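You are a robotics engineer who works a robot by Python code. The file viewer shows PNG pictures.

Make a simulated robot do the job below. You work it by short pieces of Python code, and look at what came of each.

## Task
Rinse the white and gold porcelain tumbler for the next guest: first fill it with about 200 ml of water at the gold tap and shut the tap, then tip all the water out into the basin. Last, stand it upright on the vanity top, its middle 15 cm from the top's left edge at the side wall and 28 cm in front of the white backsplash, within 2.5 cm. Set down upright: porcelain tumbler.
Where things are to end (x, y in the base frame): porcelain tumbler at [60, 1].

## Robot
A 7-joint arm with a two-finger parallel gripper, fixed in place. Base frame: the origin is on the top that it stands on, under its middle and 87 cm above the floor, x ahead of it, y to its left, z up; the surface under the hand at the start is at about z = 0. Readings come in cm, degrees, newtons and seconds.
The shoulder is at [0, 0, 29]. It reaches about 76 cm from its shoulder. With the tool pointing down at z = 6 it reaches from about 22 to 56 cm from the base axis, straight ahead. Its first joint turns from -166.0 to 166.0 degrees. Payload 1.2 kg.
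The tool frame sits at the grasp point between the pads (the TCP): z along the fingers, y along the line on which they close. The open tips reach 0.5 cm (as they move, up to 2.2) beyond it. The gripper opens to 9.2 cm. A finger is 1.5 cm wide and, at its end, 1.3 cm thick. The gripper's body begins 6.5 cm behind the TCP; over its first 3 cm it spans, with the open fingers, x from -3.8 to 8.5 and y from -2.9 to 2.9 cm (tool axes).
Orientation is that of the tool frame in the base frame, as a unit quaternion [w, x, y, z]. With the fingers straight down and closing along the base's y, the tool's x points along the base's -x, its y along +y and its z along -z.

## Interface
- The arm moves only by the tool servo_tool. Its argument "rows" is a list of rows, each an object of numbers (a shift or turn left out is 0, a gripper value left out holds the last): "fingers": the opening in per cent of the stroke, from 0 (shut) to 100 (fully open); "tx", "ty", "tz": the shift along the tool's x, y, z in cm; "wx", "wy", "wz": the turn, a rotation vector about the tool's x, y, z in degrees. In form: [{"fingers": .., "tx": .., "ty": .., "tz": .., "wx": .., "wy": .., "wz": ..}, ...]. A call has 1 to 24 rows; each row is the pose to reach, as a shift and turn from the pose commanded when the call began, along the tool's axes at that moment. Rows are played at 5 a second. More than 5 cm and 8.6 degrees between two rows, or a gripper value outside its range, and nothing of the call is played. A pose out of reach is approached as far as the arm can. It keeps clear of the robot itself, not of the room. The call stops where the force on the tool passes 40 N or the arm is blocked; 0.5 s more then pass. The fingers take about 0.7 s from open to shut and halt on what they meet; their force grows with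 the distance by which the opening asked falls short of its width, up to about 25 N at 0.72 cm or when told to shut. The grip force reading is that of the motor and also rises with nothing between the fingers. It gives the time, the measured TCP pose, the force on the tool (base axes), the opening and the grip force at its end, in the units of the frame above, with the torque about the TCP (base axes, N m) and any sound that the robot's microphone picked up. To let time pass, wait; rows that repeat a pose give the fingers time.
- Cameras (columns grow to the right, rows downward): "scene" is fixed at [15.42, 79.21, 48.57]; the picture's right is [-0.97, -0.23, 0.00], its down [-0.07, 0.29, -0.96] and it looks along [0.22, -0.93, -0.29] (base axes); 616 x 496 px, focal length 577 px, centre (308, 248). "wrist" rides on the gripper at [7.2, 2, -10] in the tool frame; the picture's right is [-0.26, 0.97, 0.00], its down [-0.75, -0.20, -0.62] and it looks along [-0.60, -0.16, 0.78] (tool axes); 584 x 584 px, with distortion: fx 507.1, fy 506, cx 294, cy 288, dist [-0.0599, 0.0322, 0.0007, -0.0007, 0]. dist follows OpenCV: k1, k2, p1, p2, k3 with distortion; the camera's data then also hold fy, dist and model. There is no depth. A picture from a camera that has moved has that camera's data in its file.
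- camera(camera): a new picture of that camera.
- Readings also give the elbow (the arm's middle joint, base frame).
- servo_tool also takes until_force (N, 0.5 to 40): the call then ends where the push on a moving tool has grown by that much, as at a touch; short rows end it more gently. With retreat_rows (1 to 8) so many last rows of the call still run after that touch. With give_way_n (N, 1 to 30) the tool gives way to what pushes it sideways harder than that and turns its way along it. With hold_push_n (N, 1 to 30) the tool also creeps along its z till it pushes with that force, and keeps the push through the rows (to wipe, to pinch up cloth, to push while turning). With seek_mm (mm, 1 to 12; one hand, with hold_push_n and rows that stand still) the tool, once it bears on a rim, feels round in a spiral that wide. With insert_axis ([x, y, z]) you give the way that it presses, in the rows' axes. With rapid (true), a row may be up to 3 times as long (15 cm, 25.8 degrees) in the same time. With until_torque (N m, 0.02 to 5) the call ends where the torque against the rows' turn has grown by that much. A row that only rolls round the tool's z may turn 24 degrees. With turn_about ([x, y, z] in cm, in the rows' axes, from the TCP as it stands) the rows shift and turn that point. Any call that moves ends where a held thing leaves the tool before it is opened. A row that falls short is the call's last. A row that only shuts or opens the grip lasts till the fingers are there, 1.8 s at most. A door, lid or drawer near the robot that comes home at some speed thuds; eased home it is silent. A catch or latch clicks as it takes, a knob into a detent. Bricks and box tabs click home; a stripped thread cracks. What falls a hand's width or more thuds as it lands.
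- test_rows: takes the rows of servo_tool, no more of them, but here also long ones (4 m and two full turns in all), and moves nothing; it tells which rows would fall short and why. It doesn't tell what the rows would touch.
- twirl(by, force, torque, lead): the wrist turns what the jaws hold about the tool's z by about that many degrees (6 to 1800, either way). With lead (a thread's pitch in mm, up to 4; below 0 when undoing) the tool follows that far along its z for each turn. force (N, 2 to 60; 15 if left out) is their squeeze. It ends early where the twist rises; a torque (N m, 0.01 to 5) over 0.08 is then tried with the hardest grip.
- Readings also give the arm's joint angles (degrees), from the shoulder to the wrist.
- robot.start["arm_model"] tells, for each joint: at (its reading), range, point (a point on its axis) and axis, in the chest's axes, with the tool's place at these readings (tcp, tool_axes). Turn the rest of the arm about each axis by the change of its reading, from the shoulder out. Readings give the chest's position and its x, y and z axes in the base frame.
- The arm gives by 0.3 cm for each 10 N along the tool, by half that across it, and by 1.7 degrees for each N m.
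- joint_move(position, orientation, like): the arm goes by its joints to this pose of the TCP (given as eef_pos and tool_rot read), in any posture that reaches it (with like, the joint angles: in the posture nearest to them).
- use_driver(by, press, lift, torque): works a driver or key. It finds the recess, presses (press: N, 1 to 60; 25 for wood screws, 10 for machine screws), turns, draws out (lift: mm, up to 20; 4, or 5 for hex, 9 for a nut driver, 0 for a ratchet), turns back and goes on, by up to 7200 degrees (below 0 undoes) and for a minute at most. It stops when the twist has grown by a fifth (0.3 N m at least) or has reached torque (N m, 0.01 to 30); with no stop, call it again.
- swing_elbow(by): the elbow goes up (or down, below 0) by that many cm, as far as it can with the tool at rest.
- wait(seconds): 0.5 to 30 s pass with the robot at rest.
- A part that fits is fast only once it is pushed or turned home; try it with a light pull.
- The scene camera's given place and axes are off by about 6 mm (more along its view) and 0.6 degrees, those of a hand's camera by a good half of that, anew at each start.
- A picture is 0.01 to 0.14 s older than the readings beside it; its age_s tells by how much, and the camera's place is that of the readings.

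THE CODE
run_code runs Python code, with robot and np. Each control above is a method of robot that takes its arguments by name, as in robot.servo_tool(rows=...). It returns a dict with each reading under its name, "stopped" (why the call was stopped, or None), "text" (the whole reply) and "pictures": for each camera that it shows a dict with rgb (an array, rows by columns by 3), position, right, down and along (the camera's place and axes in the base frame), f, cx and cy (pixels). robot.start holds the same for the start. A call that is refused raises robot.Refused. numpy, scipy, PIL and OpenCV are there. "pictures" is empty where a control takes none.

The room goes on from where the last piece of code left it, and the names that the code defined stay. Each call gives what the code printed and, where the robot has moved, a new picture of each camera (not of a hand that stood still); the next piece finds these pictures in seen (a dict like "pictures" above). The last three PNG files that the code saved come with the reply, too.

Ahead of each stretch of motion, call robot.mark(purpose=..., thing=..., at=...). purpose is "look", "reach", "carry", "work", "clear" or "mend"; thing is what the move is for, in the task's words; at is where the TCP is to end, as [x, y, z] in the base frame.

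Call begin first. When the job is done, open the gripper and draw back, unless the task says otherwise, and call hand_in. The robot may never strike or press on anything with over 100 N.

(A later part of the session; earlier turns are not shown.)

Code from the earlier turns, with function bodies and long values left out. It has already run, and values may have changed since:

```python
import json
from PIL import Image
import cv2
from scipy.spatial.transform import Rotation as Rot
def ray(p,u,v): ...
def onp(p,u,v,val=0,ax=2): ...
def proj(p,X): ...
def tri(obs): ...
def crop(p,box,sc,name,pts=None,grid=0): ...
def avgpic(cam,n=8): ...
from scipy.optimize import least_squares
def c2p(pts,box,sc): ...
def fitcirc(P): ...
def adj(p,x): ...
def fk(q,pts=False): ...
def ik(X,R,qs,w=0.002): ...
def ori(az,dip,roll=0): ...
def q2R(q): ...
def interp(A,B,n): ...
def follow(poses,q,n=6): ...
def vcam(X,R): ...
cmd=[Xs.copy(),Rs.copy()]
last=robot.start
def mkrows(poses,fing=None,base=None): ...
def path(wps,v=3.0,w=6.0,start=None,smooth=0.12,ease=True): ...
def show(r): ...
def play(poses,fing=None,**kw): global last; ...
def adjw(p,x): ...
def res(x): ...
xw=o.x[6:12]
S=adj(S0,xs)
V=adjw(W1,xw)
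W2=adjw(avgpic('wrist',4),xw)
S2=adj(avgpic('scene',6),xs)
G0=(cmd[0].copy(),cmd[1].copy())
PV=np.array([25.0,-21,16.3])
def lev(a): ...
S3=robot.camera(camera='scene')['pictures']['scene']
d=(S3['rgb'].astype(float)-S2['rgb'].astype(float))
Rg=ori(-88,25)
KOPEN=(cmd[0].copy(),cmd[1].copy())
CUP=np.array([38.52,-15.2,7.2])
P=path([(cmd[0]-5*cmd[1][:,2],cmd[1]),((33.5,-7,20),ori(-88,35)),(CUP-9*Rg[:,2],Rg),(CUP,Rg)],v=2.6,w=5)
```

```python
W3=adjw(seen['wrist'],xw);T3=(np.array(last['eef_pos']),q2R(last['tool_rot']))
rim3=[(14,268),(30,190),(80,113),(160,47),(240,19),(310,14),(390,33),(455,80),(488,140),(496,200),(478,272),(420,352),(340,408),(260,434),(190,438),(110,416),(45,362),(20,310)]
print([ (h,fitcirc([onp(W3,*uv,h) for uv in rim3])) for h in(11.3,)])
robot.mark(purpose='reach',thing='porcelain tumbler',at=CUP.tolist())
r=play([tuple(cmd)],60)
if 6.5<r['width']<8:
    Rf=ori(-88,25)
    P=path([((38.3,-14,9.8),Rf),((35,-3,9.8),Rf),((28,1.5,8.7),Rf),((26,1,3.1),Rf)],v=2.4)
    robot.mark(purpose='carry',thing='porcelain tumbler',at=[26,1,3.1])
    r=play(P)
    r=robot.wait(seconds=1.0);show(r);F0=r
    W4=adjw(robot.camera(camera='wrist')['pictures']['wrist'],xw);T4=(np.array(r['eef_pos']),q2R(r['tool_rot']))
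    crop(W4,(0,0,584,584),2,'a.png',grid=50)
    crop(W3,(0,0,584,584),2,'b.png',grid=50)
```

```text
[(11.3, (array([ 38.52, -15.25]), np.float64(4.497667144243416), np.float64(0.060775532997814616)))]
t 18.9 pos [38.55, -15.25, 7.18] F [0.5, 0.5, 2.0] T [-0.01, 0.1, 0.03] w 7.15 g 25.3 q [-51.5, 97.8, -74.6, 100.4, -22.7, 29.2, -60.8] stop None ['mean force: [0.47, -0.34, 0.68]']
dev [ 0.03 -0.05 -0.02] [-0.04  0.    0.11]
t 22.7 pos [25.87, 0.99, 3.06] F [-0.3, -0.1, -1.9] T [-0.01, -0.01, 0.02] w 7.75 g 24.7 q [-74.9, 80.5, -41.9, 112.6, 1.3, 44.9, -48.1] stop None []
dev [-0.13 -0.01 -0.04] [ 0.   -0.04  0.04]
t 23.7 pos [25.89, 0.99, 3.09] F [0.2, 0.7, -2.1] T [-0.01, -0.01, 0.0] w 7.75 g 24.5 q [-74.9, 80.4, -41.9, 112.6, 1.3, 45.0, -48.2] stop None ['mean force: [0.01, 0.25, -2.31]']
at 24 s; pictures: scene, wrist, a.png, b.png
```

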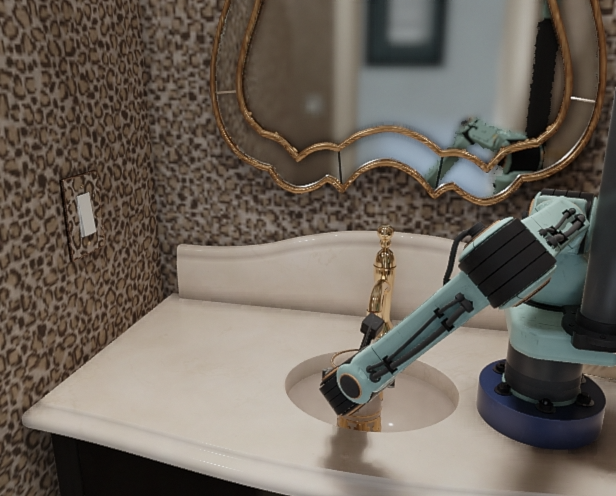

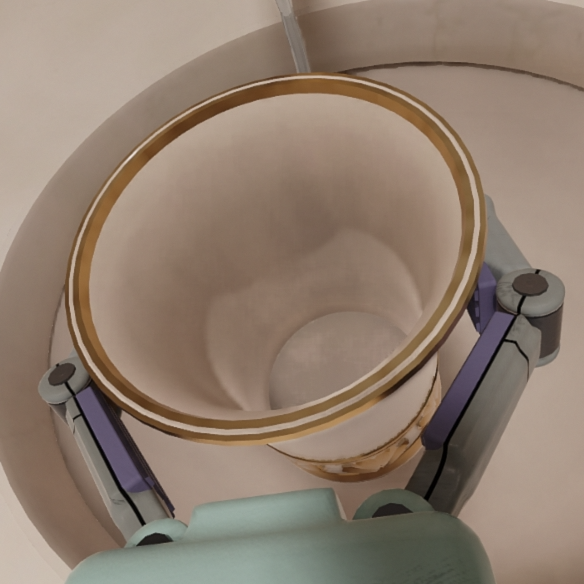

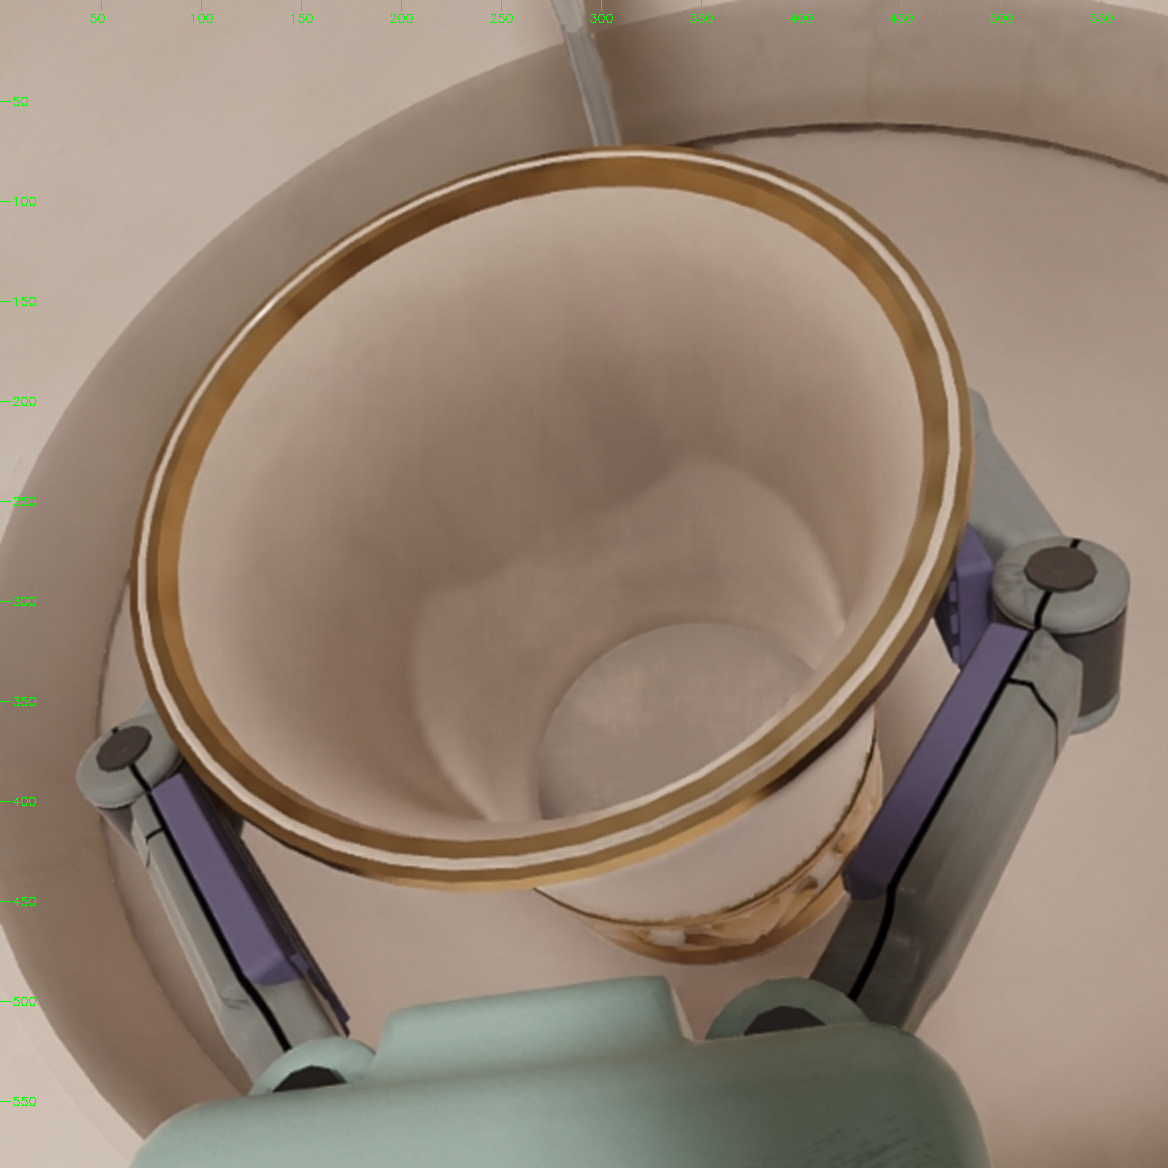

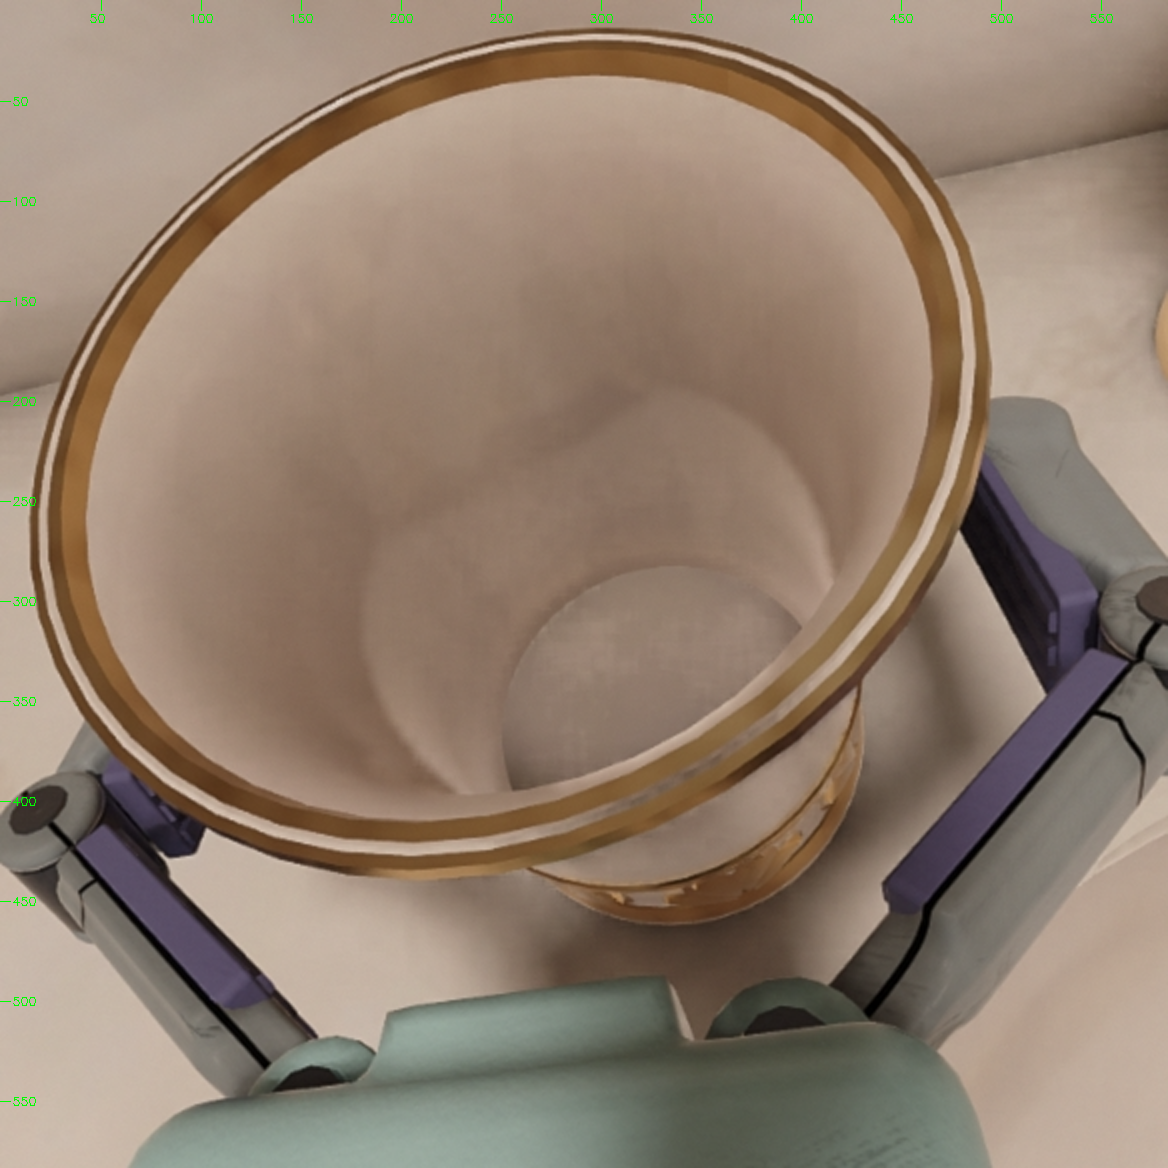

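```python
def h2(p):return [(x/2-.25,y/2-.25) for x,y in p]
rim3=h2([(30,530),(58,385),(150,240),(300,115),(450,50),(600,29),(750,55),(880,130),(960,240),(991,380),(962,525),(862,680),(700,805),(530,868),(400,880),(240,848),(110,760),(50,645)])
rim4=h2([(131,590),(160,450),(250,320),(380,215),(500,163),(630,144),(760,165),(880,240),(950,340),(973,450),(950,580),(870,705),(720,825),(540,886),(440,890),(300,855),(195,770),(145,680)])
base3=h2([(864,740),(845,810),(790,880),(730,915),(670,926),(600,915)])
base4=h2([(883,780),(845,893),(790,940),(700,965),(640,955),(600,932)])
fl3=h2([(510,785),(503,730),(520,660),(570,600),(670,566),(750,583),(798,622)])
fl4=h2([(544,812),(539,760),(560,700),(620,643),(700,622),(770,637),(812,668)])
def cupres(C,c,u,L,h,r):
    out=[]
    for uv in L:
        o,d=ray(C,*uv);p=c+h*u;X=o+d*((p-o)@u)/(d@u);out.append(np.linalg.norm(X-p)-r)
    return out
def fitcup(C,rim,base,c0,fl=None):
    def f(x):
        u=np.array([x[3],x[4],1]);u/=np.linalg.norm(u)
        return cupres(C,x[:3],u,rim,11.3,4.48)+cupres(C,x[:3],u,base,.3,3.48)+(cupres(C,x[:3],u,fl,FZ,FR) if fl else [])
    o=least_squares(f,np.r_[c0,0,0]);return o.x[:3],np.degrees(o.x[3:]),np.std(o.fun)
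a=fitcup(W3,rim3,base3,[38.5,-15.2,0]);print(a)
b=fitcup(W4,rim4,base4,[26,1,-5]);print(b,T4[0])
for z in(.4,.8,1.2,1.6,2,2.5): print(z,fitcirc([onp(W3,*uv,z) for uv in fl3]), fitcirc([onp(V,*uv,z) for uv in c2p([(570,740),(520,675),(501,590),(525,495),(590,420),(670,386),(750,383)],(125,210),6)]))
inr=h2([(86,520),(150,320),(330,145),(590,75),(830,145),(932,370)])
for z in(11.2,11,10.8,10.6): print(z,fitcirc([onp(W3,*uv,z) for uv in inr]))
print('stream',onp(W4,284,0,25.05,0),onp(W4,303,70,25.05,0),onp(W4,284,0,-7,1),onp(W4,295.5,70,-7,1),onp(W4,310.5,70,-7,1))
```

```text
(array([ 38.55, -15.16,   0.02]), array([-0.2 , -0.19]), np.float64(0.03899359038145889))
(array([25.41,  1.66, -5.73]), array([ 1.42, -3.68]), np.float64(0.036483722758103236)) [25.89  0.99  3.09]
0.4 (array([ 38.6 , -15.39]), np.float64(3.0954703058425608), np.float64(0.011361003998866165)) (array([ 38.79, -15.32]), np.float64(3.02011091244662), np.float64(0.01942541077437673))
0.8 (array([ 38.54, -15.25]), np.float64(3.025855260328626), np.float64(0.011105502659065255)) (array([ 38.7 , -15.21]), np.float64(2.9917469146876523), np.float64(0.019242973001843976))
1.2 (array([ 38.49, -15.12]), np.float64(2.9562402148143994), np.float64(0.010850001319262418)) (array([ 38.61, -15.1 ]), np.float64(2.9633829169283263), np.float64(0.019060535229307066))
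1.6 (array([ 38.43, -14.98]), np.float64(2.886625169301332), np.float64(0.01059449997946144)) (array([ 38.51, -14.99]), np.float64(2.935018919168733), np.float64(0.018878097456773085))
2 (array([ 38.37, -14.85]), np.float64(2.8170101237871137), np.float64(0.010338998639660419)) (array([ 38.42, -14.88]), np.float64(2.906654921409578), np.float64(0.018695659684237507))
2.5 (array([ 38.3 , -14.68]), np.float64(2.7299913168948695), np.float64(0.010019621964906909)) (array([ 38.31, -14.74]), np.float64(2.87119992421046), np.float64(0.018467612468570312))
11.2 (array([ 38.45, -15.15]), np.float64(3.9681222302315544), np.float64(0.026175181598364683))
11 (array([ 38.52, -15.32]), np.float64(4.081720869623469), np.float64(0.026924519658757563))
10.8 (array([ 38.58, -15.48]), np.float64(4.195319509015163), np.float64(0.027673857719150093))
10.6 (array([ 38.65, -15.65]), np.float64(4.308918148407065), np.float64(0.02842319577954627))
stream [25.05 -9.88  3.06] [25.05 -9.65  0.16] [24.74 -7.    4.92] [25.   -7.    2.44] [24.53 -7.    2.29]
at 24 s; pictures: none, as the robot has not moved
```

```python
FZ,FR=1.0,2.98
ub=np.r_[np.radians(b[1]),1];ub/=np.linalg.norm(ub)
cT=T4[1].T@(b[0]-T4[0]);uT=T4[1].T@ub
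def upright(R):
    u=R@uT;ax=np.cross(u,[0,0,1]);return Rot.from_rotvec(ax/np.linalg.norm(ax)*np.arccos(u[2])).as_matrix()@R
Rf=upright(ori(-88,25))
import re
def mf(r): return np.array(json.loads(re.search(r'mean force: (\[.*?\])',r['text']).group(1)))
P=path([((24.9,-6.2,4.5),Rf)],v=2.2)
robot.mark(purpose='work',thing='porcelain tumbler',at=[24.9,-6.2,4.5])
r=play(P);tin=r['time_s'];print(len(P))
FILL=[]
def step(s=1.0):
    global last
    r=robot.wait(seconds=s);last=r;p=adjw(robot.camera(camera='wrist')['pictures']['wrist'],xw);FILL.append((r['time_s'],mf(r)[2],p,r));print(r['time_s'],mf(r),r['width'],p['age_s'])
for i in range(3): step()
if -(FILL[-1][1]+2.31)>0.95:
    print('fast flow')
    while -(FILL[-1][1]+2.31)<1.55 and len(FILL)<9: step(.5)
    play(path([((26,1,4.5),Rf)],v=2.2))
Image.fromarray(np.hstack([f[2]['rgb'] for f in FILL[:3]])).save('a.png',compress_level=1)
```

```text
t 25.3 pos [24.9, -6.01, 4.49] F [0.2, -0.4, -2.1] T [0.02, -0.02, 0.0] w 7.75 g 24.8 q [-72.4, 83.6, -44.1, 122.8, 3.5, 32.8, -50.1] stop None []
dev [ 0.    0.19 -0.01] [-0.17  0.05  0.04]
6
26.4 [ 0.1  -0.42 -2.39] 7.75 0.09
27.6 [-0.23 -0.17 -2.65] 7.75 0.089
28.8 [ 0.13  0.04 -3.27] 7.75 0.108
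fast flow
29.5 [-0.09 -0.01 -3.12] 7.75 0.104
30.2 [-0.33 -0.12 -3.03] 7.75 0.09
31.1 [ 0.48 -0.17 -3.25] 7.75 0.079
31.8 [ 0.02  0.09 -3.12] 7.75 0.088
32.5 [-0.08  0.36 -3.77] 7.75 0.108
33.3 [-0.02 -0.14 -3.89] 7.75 0.084
t 35.2 pos [25.98, 1.15, 4.17] F [0.9, -0.7, -4.4] T [-0.03, 0.03, -0.02] w 7.75 g 24.9 q [-76.2, 81.0, -41.8, 111.9, 4.6, 48.3, -48.6] stop None []
dev [-0.02  0.15 -0.33] [-0.17  0.05  0.04]
at 35 s; pictures: scene, wrist, a.png
```

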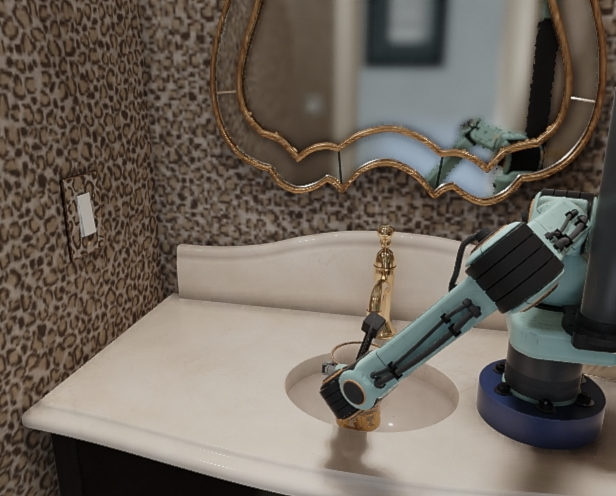

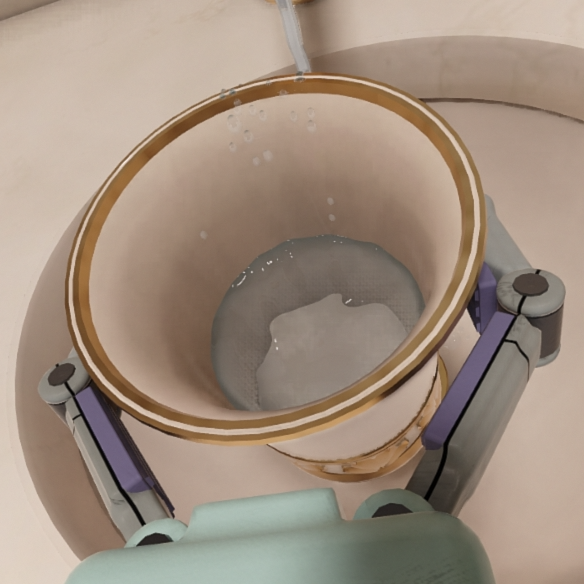

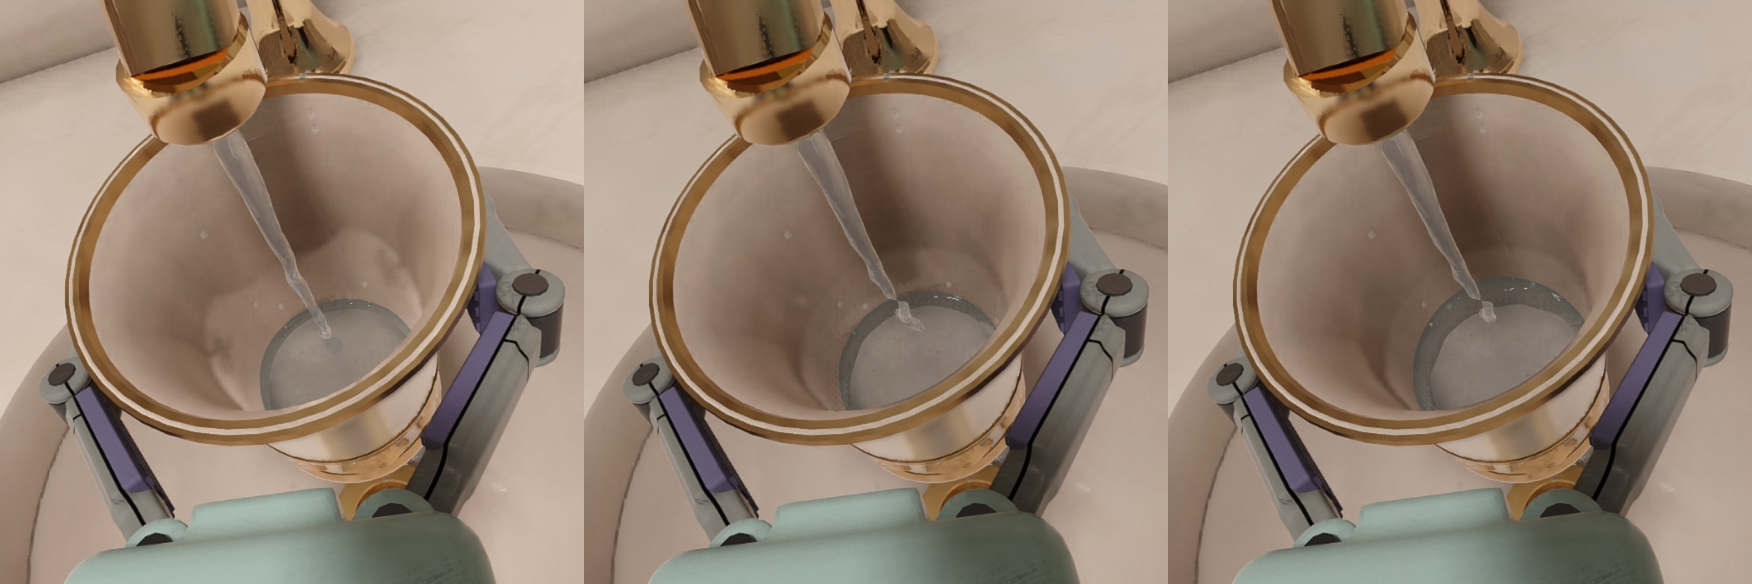

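```python
r=robot.wait(seconds=2);last=r;print(r['time_s'],mf(r))
W5=adjw(robot.camera(camera='wrist')['pictures']['wrist'],xw)
def waterline(C,r,dbg=None):
    X=np.array(r['eef_pos']);R=q2R(r['tool_rot']);c=X+R@cT;u=R@uT
    im=cv2.GaussianBlur(C['rgb'].astype(np.float32),(0,0),1.2);rat=im[...,2]/im[...,0]
    pts=[]
    for a in np.radians(np.arange(172,335,6)):
        s=np.arange(200,40,-.5);uu=335+s*np.cos(a);vv=345+s*np.sin(a)
        val=cv2.remap(rat,uu[None].astype(np.float32),vv[None].astype(np.float32),1)[0]
        ok=np.convolve(val>0.86,np.ones(20),'valid')>=18
        if ok.any(): i=np.argmax(ok)+2;pts.append((uu[i],vv[i]))
    o=least_squares(lambda x:cupres(C,c,u,pts,x[0],x[1]),[5,3.2],loss='soft_l1',f_scale=.03)
    if dbg: crop(C,(150,150,480,450),3,dbg,pts=pts)
    return o.x,np.median(abs(o.fun))
print(waterline(W5,r,'a.png'))
for t,fz,p,rr in FILL: print(t,fz,waterline(p,rr))
print(least_squares(lambda x:cupres(W4,b[0],ub,fl4,x[0],x[1]),[1,3]).x)
```

```text
37.3 [-0.24 -0.03 -3.84]
(array([7.24, 5.56]), np.float64(7.812150926156392e-11))
26.4 -2.39 (array([7.43, 5.48]), np.float64(4.440892098500626e-15))
27.6 -2.65 (array([7.43, 5.49]), np.float64(5.773159728050814e-15))
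28.8 -3.27 (array([-17.69,  19.13]), np.float64(1.3383708511506285))
29.5 -3.12 (array([-24.56,  23.36]), np.float64(1.0343616192434375))
30.2 -3.03 (array([-17.07,  17.91]), np.float64(1.5087225343096389))
31.1 -3.25 (array([-17.29,  18.91]), np.float64(0.018092363297309788))
31.8 -3.12 (array([-7.79, 13.22]), np.float64(0.02668527358493833))
32.5 -3.77 (array([-6.25, 12.32]), np.float64(0.02870820070044644))
33.3 -3.89 (array([-5.07, 11.64]), np.float64(0.030300712159471388))
[1.17 2.93]
at 37 s; pictures: scene, wrist, a.png
```

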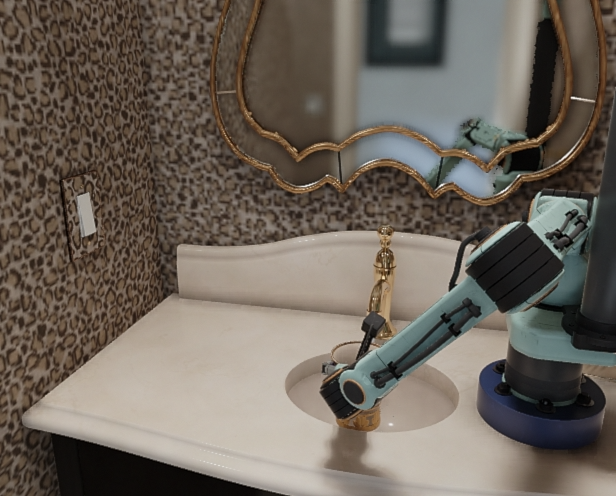

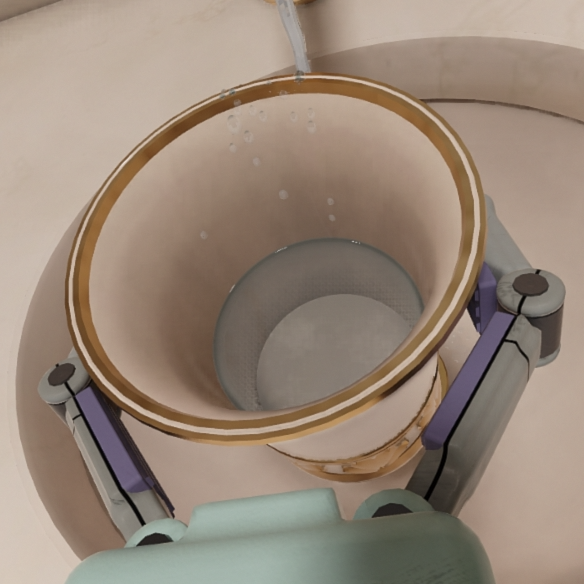

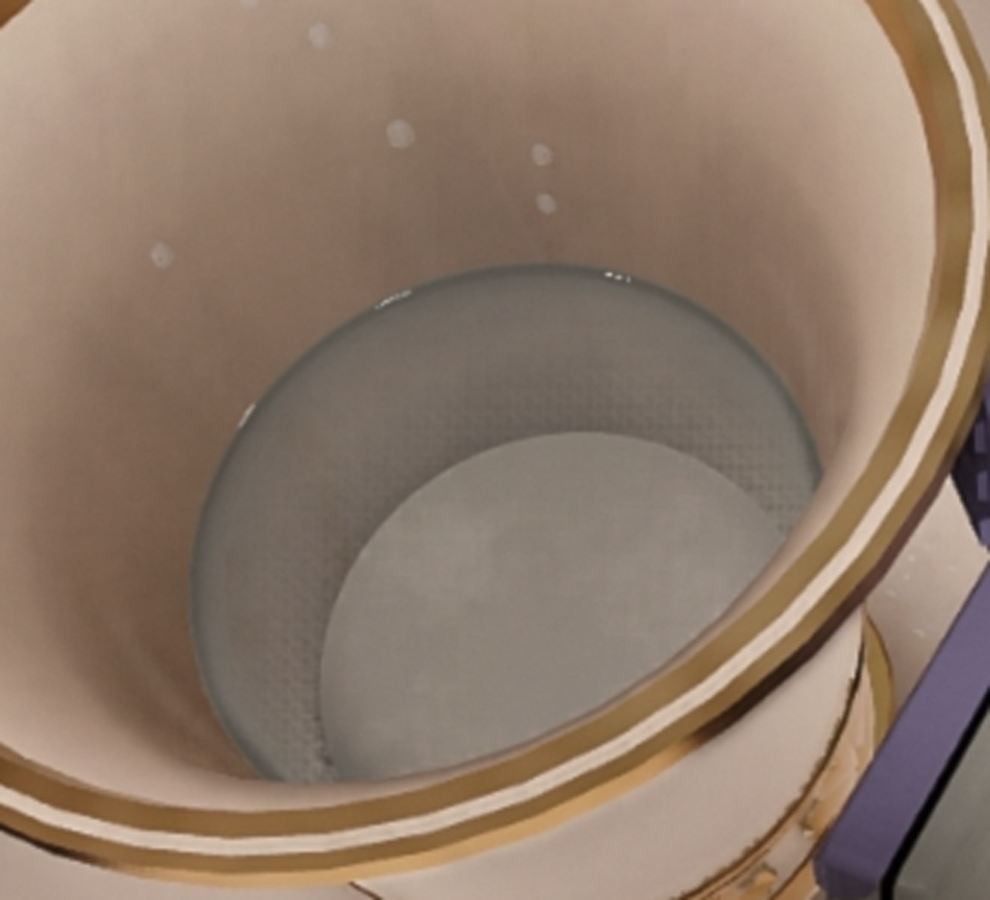

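```python
def lvl(C,r,pts):
    X=np.array(r['eef_pos']);R=q2R(r['tool_rot']);c=X+R@cT;u=R@uT
    o=least_squares(lambda x:cupres(C,c,u,pts,x[0],x[1]),[5,3.2]);return o.x,np.std(o.fun)
wl=c2p([(262,775),(215,700),(189,600),(210,490),(280,378),(400,292),(540,262),(680,293),(775,378),(820,460)],(150,150),3)
print(lvl(W5,r,wl))
print(lvl(FILL[0][2],FILL[0][3],[(263,408),(259,378),(272,338),(305,309),(348,298),(385,309),(409,335)]))
print(lvl(FILL[2][2],FILL[2][3],[(254,408),(245,370),(260,323),(295,289),(342,276),(385,291),(414,325)]))
im=W5['rgb'].astype(float);print((im[225:260:2,330,2]/im[225:260:2,330,0]).round(2))
crop(FILL[-1][2],(150,150,480,450),3,'a.png')
```

```text
(array([6.44, 3.11]), np.float64(0.053675499285003585))
(array([3.08, 2.81]), np.float64(0.14874555844813672))
(array([4.44, 2.88]), np.float64(0.11254675064600193))
[0.69 0.7  0.68 0.69 0.69 0.71 0.8  0.87 0.86 0.88 0.86 0.84 0.83 0.84
 0.84 0.83 0.83 0.82]
at 37 s; pictures: a.png
```

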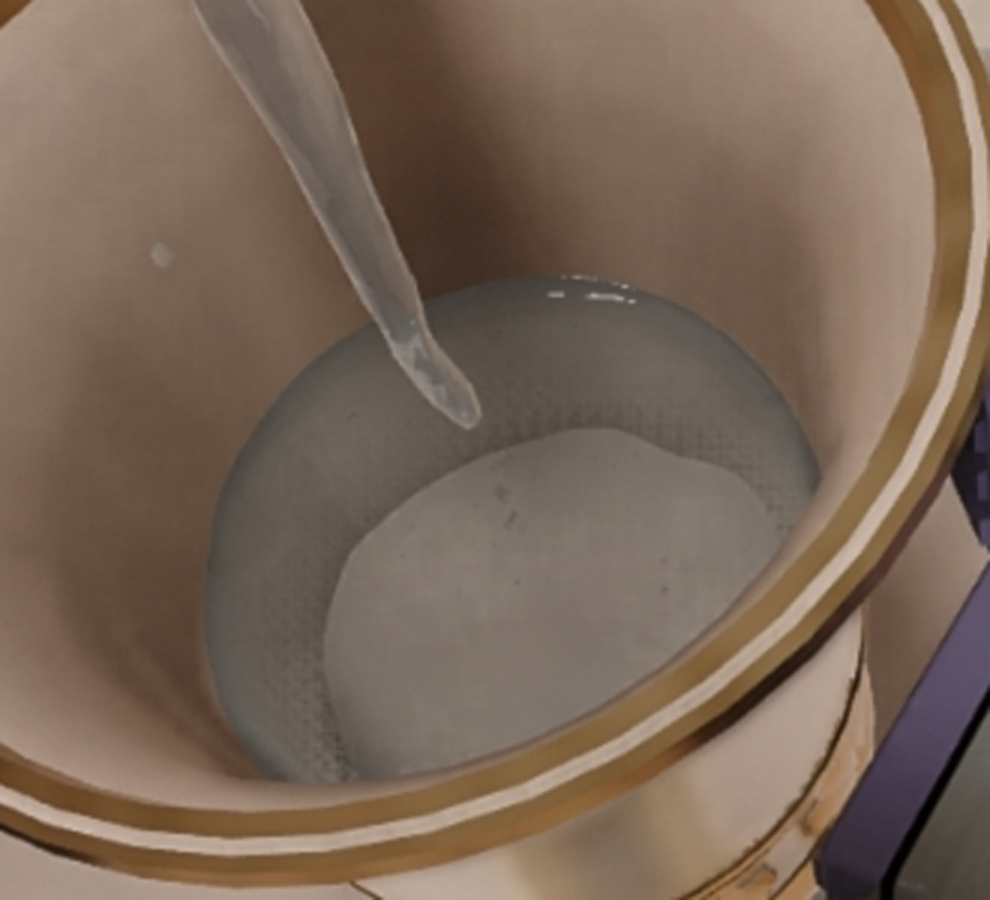

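```python
robot.mark(purpose='work',thing='porcelain tumbler',at=[24.9,-6.2,4.5])
r=play(path([((24.9,-6.2,4.5),Rf)],v=2.2))
r=robot.wait(seconds=1.3);print(r['time_s'],mf(r))
robot.mark(purpose='carry',thing='porcelain tumbler',at=[44,-3,8.8])
P=path([((25.8,1,4.7),Rf),((27.5,1.5,11.7),Rf),((42.5,-2.6,11.7),Rf),((44,-3,9.8),Rf)],v=2.2)
r=play(P)
W6=adjw(robot.camera(camera='wrist')['pictures']['wrist'],xw);crop(W6,(150,150,480,450),3,'a.png')
```

```text
t 39.0 pos [24.84, -5.95, 4.39] F [-0.2, 0.1, -4.8] T [-0.01, 0.0, 0.01] w 7.75 g 24.6 q [-71.7, 83.2, -43.0, 122.7, 4.8, 32.8, -50.2] stop None []
dev [-0.06  0.25 -0.11] [-0.21  0.   -0.03]
40.4 [-0.07 -0.03 -4.32]
t 44.4 pos [44.08, -2.86, 9.79] F [-0.7, -0.7, -3.7] T [0.01, 0.01, -0.01] w 7.75 g 24.6 q [-51.4, 85.0, -55.0, 77.6, 12.4, 59.0, -76.5] stop None []
dev [ 0.08  0.14 -0.01] [-0.17  0.01  0.26]
at 44 s; pictures: scene, wrist, a.png
```

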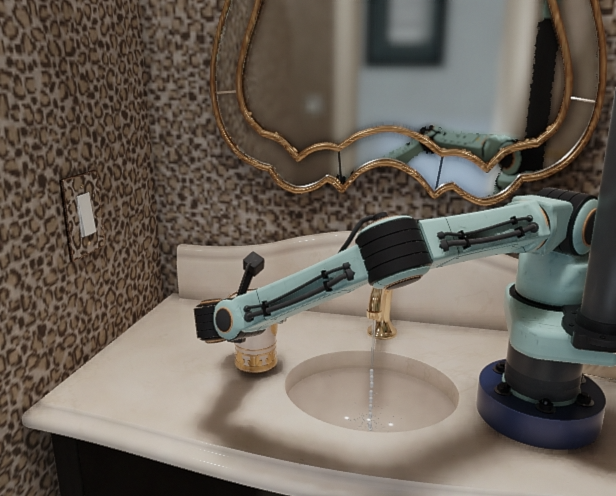

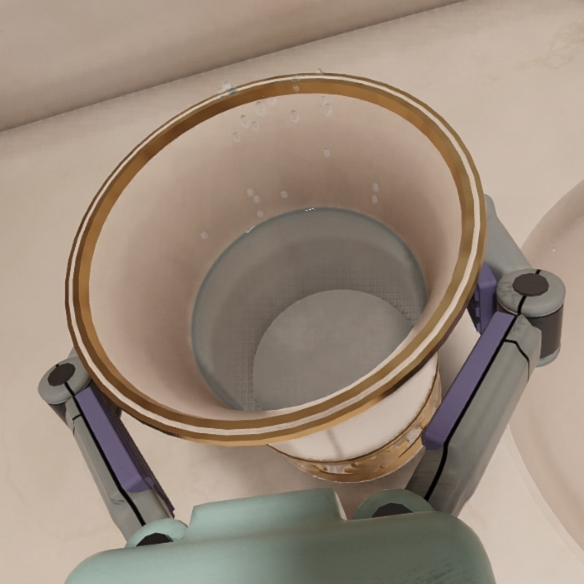

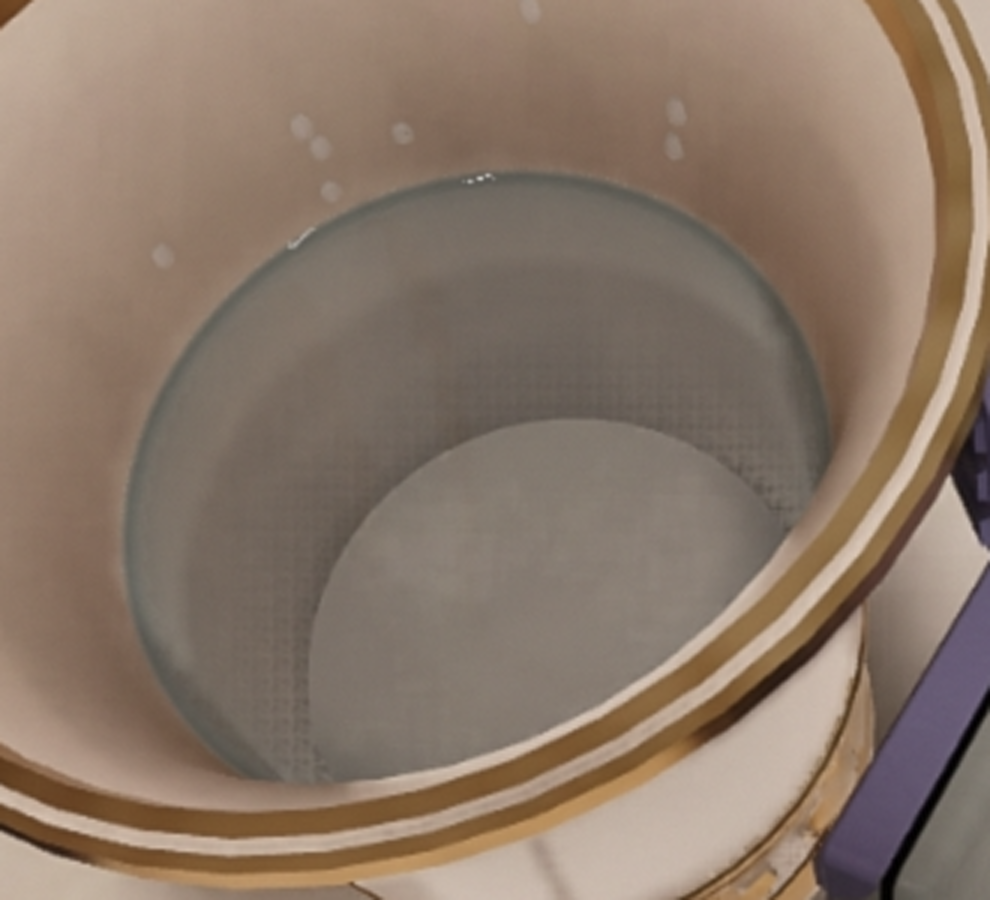

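```python
wl=c2p([(225,770),(155,680),(123,550),(150,420),(230,295),(350,210),(510,171),(660,195),(770,290),(830,430)],(150,150),3)
(h,rr),e=lvl(W6,last,wl);vol=np.pi*3.03**2*5.25+np.pi*((3.11+rr)/2)**2*(h-6.44);print(h,rr,e,vol)
if 182<vol<222:
    r=play([((44,-3,z),Rf) for z in(9.5,9.25,9.05,8.9,8.75,8.6,8.5)],until_force=4)
```

```text
7.793283483831 3.228007300702666 0.10238722165713804 194.11960145803806
t 46.2 pos [43.9, -2.76, 8.7] F [-0.1, 0.4, -3.0] T [0.03, 0.03, 0.03] w 7.75 g 24.7 q [-50.9, 86.2, -54.1, 76.6, 12.5, 59.2, -75.6] stop stopped in row 7: the force on the tool changed by as much as was asked; the commanded pose now lies on the row's line, as far along as the tool got ["stopped in row 7: the force on the tool changed by as much as was asked; the commanded pose now lies on the row's line, as far along as the tool got"]
at 46 s; pictures: scene, wrist
```

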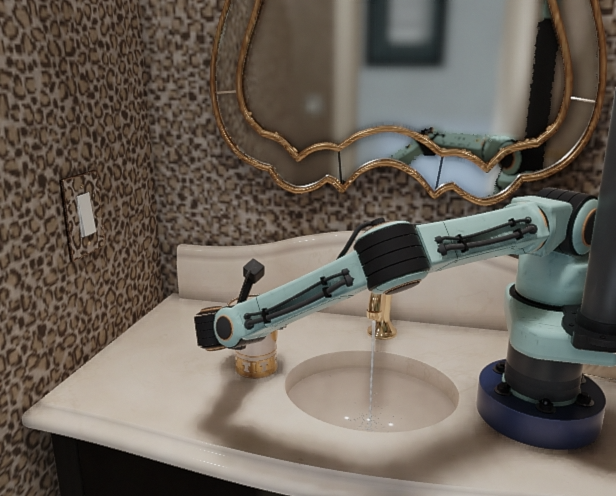

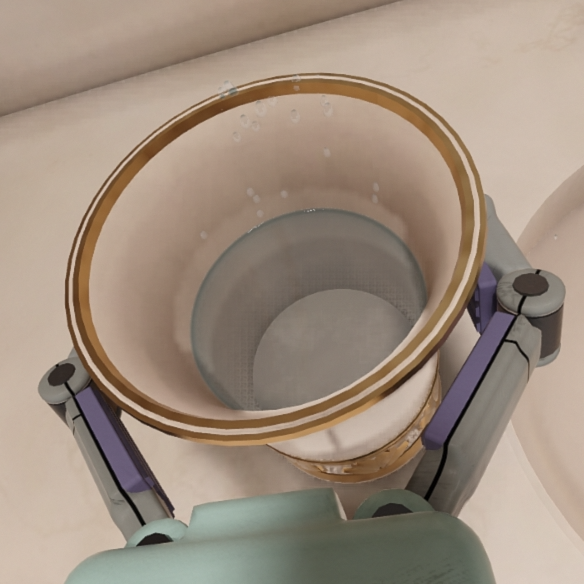

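```python
cmd[:]=[np.array([44,-3,last['eef_pos'][2]]),Rf]
CUP2=np.array(last['eef_pos'])+q2R(last['tool_rot'])@cT;print(CUP2)
robot.mark(purpose='clear',thing='porcelain tumbler',at=[43.7,4.8,9.8])
r=play([tuple(cmd)],100)
W7=adjw(robot.camera(camera='wrist')['pictures']['wrist'],xw);crop(W7,(0,0,584,584),2,'a.png',grid=50)
K2=KOPEN[0]+[-.03,-.05,-.1]
P=path([((43.7,4.8,9.8),Rf),((38,3,18.5),ori(-89,32)),(K2-5.5*KOPEN[1][:,2],KOPEN[1]),(K2,KOPEN[1])],v=2.6,w=5)
f=np.interp(np.arange(len(P)),[0,7,len(P)-6],[100,100,62])
robot.mark(purpose='reach',thing='gold tap',at=K2.tolist())
if r['width']>9: r=play(P,f)
```

```text
[43.61 -2.68 -0.15]
t 47.2 pos [43.92, -2.77, 8.72] F [-0.5, -0.1, 0.5] T [0.0, 0.02, 0.01] w 9.19 g 0.1 q [-50.9, 86.2, -54.1, 76.6, 12.6, 59.2, -75.5] stop None ['mean force: [-0.02, -0.06, -1.82]']
dev [-0.08  0.23  0.02] [-0.28  0.03  0.15]
t 51.7 pos [24.99, -17.46, 21.21] F [-0.1, -0.2, 0.5] T [0.01, 0.0, -0.01] w 5.7 g 0.0 q [-56.8, 35.9, -78.7, 136.7, 5.7, 22.2, -107.7] stop None []
dev [-0.03  0.34 -0.09] [-0.13 -0.09 -0.23]
at 52 s; pictures: scene, wrist, a.png
```

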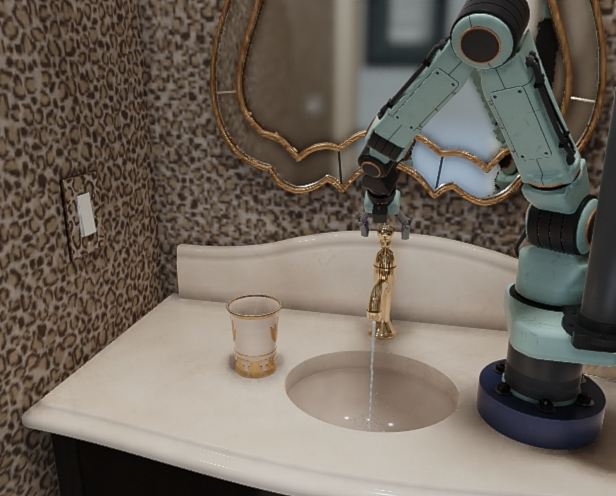

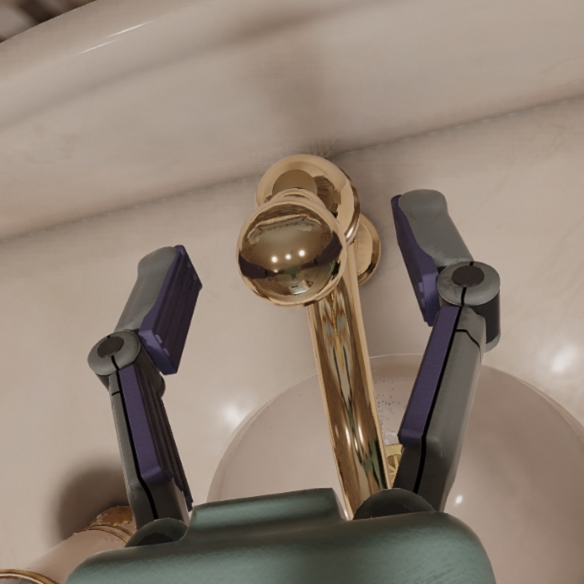

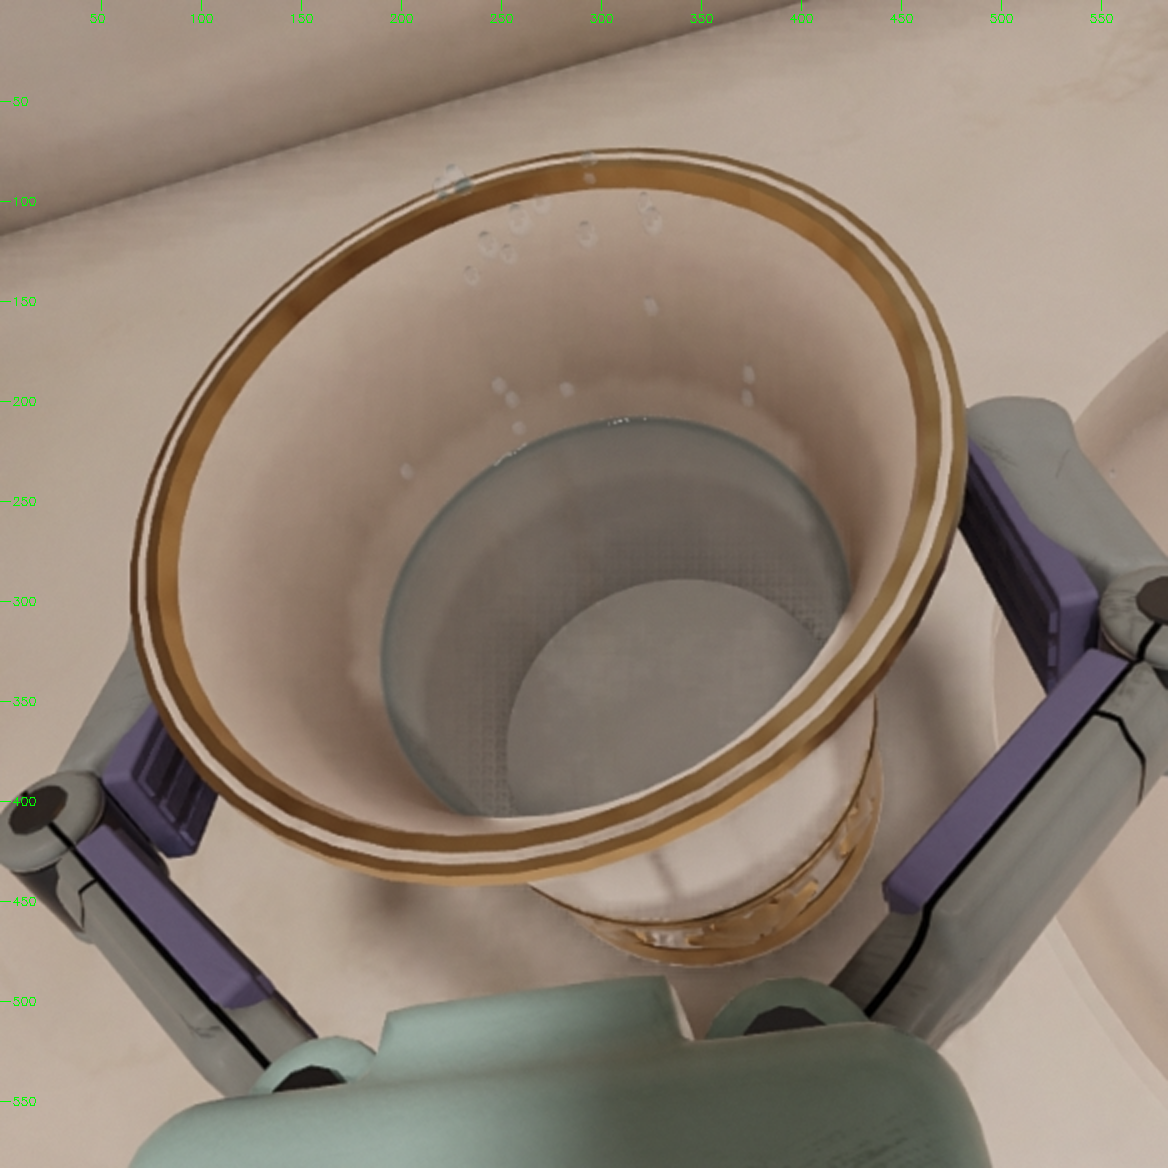

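```python
def sync(): cmd[:]=[np.array(last['eef_pos']),q2R(last['tool_rot'])]
sync()
Kg=np.array([24.95,-17.85,21.2])
robot.mark(purpose='reach',thing='gold tap',at=Kg.tolist())
r=play([(Kg,KOPEN[1])]*2,[50,25])
G0=(Kg.copy(),KOPEN[1].copy());PV=np.array([24.95,-20.9,15.8])
robot.mark(purpose='work',thing='gold tap',at=lev(-9)[0].tolist())
r=play([lev(-a) for a in(2,4,6,7.5,8.5,9.5,10.5,11.5)],until_force=8)
S3=robot.camera(camera='scene')['pictures']['scene'];crop(S3,(320,200,460,440),4,'b.png',grid=20)
```

```text
t 53.1 pos [25.03, -17.88, 21.45] F [-0.8, 2.4, 0.7] T [0.09, -0.03, -0.01] w 2.92 g 16.6 q [-56.2, 35.1, -79.2, 136.7, 5.4, 21.9, -109.3] stop None []
dev [ 0.08 -0.03  0.25] [ 0.41 -0.04  0.36]
t 55.2 pos [24.91, -16.99, 20.86] F [-0.3, 0.3, 5.6] T [-0.03, -0.03, -0.04] w 2.92 g 15.1 q [-59.9, 45.2, -73.6, 139.4, 10.9, 18.0, -98.9] stop None []
dev [-0.04 -0.16  0.38] [-0.14 -0.22  0.29]
at 55 s; pictures: scene, wrist, b.png
```

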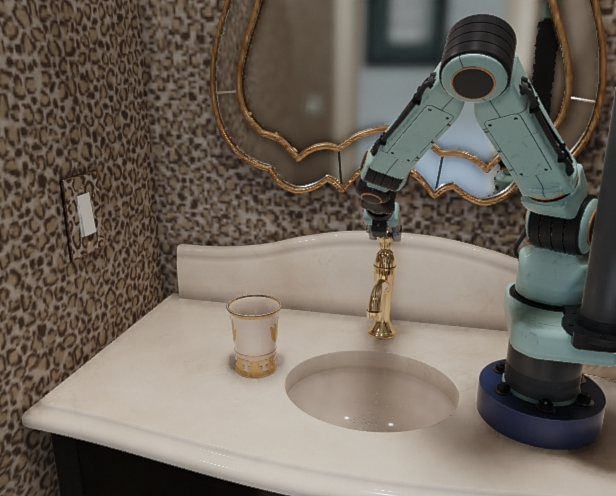

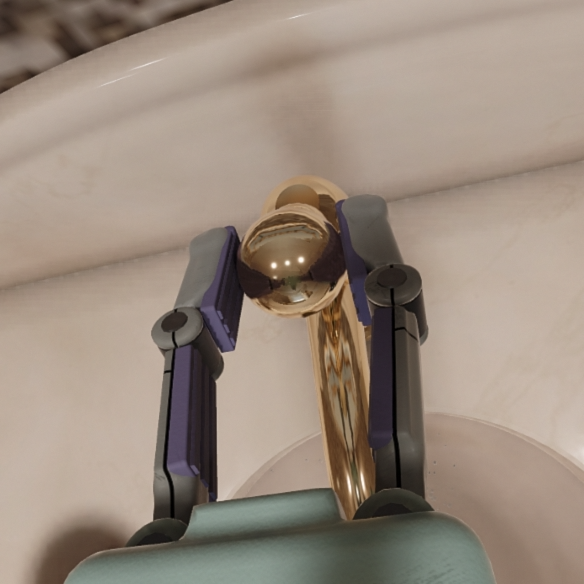

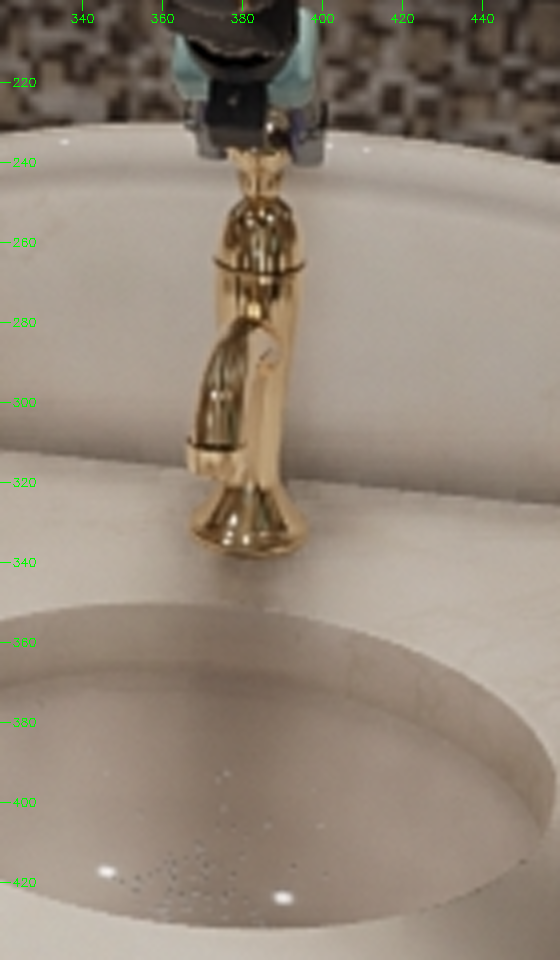

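```python
W8=adjw(seen['wrist'],xw);print('knob now',onp(W8,290.5,260,20.55),'before',onp(W2,283.5,260,20.55))
rim7=h2([(131,590),(160,450),(250,320),(380,217),(510,163),(630,148),(760,170),(875,243),(945,340),(967,450),(945,575),(865,700),(720,818),(540,880),(440,885),(300,852),(195,768),(145,680)])
base7=h2([(883,790),(850,885),(790,940),(700,967),(640,957),(600,937)])
c7=fitcup(W7,rim7,base7,CUP2);print(c7,fitcirc([onp(W7,*uv,11.3) for uv in rim7]))
print('counter corner',onp(S,22,421,-1.5),onp(S,22,421,-2.5))
AZ=-78;GH=8.6;Rp=ori(AZ,22);u0=Rp.T@[0,0,1]
def pourpose(th,lip,spin=0):
    d=Rp[:,1];ax=np.cross([0,0,1],d);Rt=Rot.from_rotvec(ax*np.radians(th)).as_matrix();u=Rt@[0,0,1];n=Rt@d
    R=Rot.from_rotvec(u*np.radians(spin)).as_matrix()@Rt@Rp
    return (np.array(lip)-4.45*n-(11.5-GH)*u,R)
keys=[((43.7,-2.8,GH),Rp),((42,-2,12),Rp),pourpose(15,(29,.3,13.5)),pourpose(40,(26,0,9)),pourpose(65,(26,0,6.5),3),pourpose(90,(26,0,5.5),10),pourpose(118,(26,0,5.5),20)]
follow(keys+[((59.6,.8,GH),ori(-50,22))],np.array([-50.9, 86.2, -54.1, 76.6, 12.5, 59.2, -75.6]))
for X,R in keys: print('cam',X+R@[8.3,2.3,-11.6],'foot',X-GH*(R@u0),'toolz',R[:,2])
```

```text
knob now [ 24.79 -17.79  20.55] before [ 24.81 -17.77  20.55]
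(array([43.78, -2.96,  0.12]), array([ 0.02, -0.06]), np.float64(0.0382748378990092)) (array([43.82, -3.07]), np.float64(4.538218127560332), np.float64(0.04060711134655207))
counter corner [73.11 17.72 -1.5 ] [74.27 16.49 -2.5 ]
[43.7 -2.8  8.6] [-56.  84. -54.  88.  12.  45. -78.] err 0.0 elbow [18. 23. 30.] wrist [40. 15. 16.]
[42 -2 12] [-61.  79. -56.  94.  11.  45. -80.] err 0.0 elbow [16. 24. 33.] wrist [38. 16. 19.]
[33.94  1.35 11.85] [-76.  72. -50. 114.  18.  37. -59.] err 0.0 elbow [ 9. 27. 36.] wrist [28. 19. 19.]
[31.16  1.1   9.64] [-81.  75. -41. 123.  24.  27. -26.] err 0.0 elbow [ 7. 28. 34.] wrist [23. 18. 15.]
[30.41  0.94  9.31] [-85.  84. -36. 124.  33.  26.   2.] err 0.0 elbow [ 5. 29. 30.] wrist [20. 17. 12.]
[28.84  0.6   9.95] [-88.  95. -32. 119.  43.  36.  26.] err 0.0 elbow [ 3. 29. 24.] wrist [18. 17.  7.]
[26.46  0.1  10.79] [-87. 108. -33. 108.  54.  57.  39.] err 0.0 elbow [ 3. 27. 18.] wrist [19. 16.  2.]
[59.6  0.8  8.6] [-45.  97. -74.  59.  -8.  33. -77.] err 0.0 elbow [22. 18. 25.] wrist [48. 15. 16.]
cam [39.86  4.2  20.64] foot [43.7 -2.8  0. ] toolz [ 0.19 -0.91 -0.37]
cam [38.16  5.   24.04] foot [42.  -2.   3.4] toolz [ 0.19 -0.91 -0.37]
cam [27.13  7.72 22.89] foot [36.12  1.81  3.54] toolz [ 0.29 -0.89 -0.36]
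cam [20.27  6.6  17.38] foot [36.56  2.25  3.05] toolz [ 0.43 -0.86 -0.29]
cam [17.06  5.78 11.95] foot [38.03  2.56  5.67] toolz [ 0.54 -0.83 -0.11]
cam [15.58  5.07  6.36] foot [37.25  2.39  9.95] toolz [ 0.56 -0.82  0.16]
cam [16.92  4.61  0.92] foot [33.89  1.68 14.83] toolz [ 0.36 -0.81  0.46]
at 55 s; pictures: none, as the robot has not moved
```

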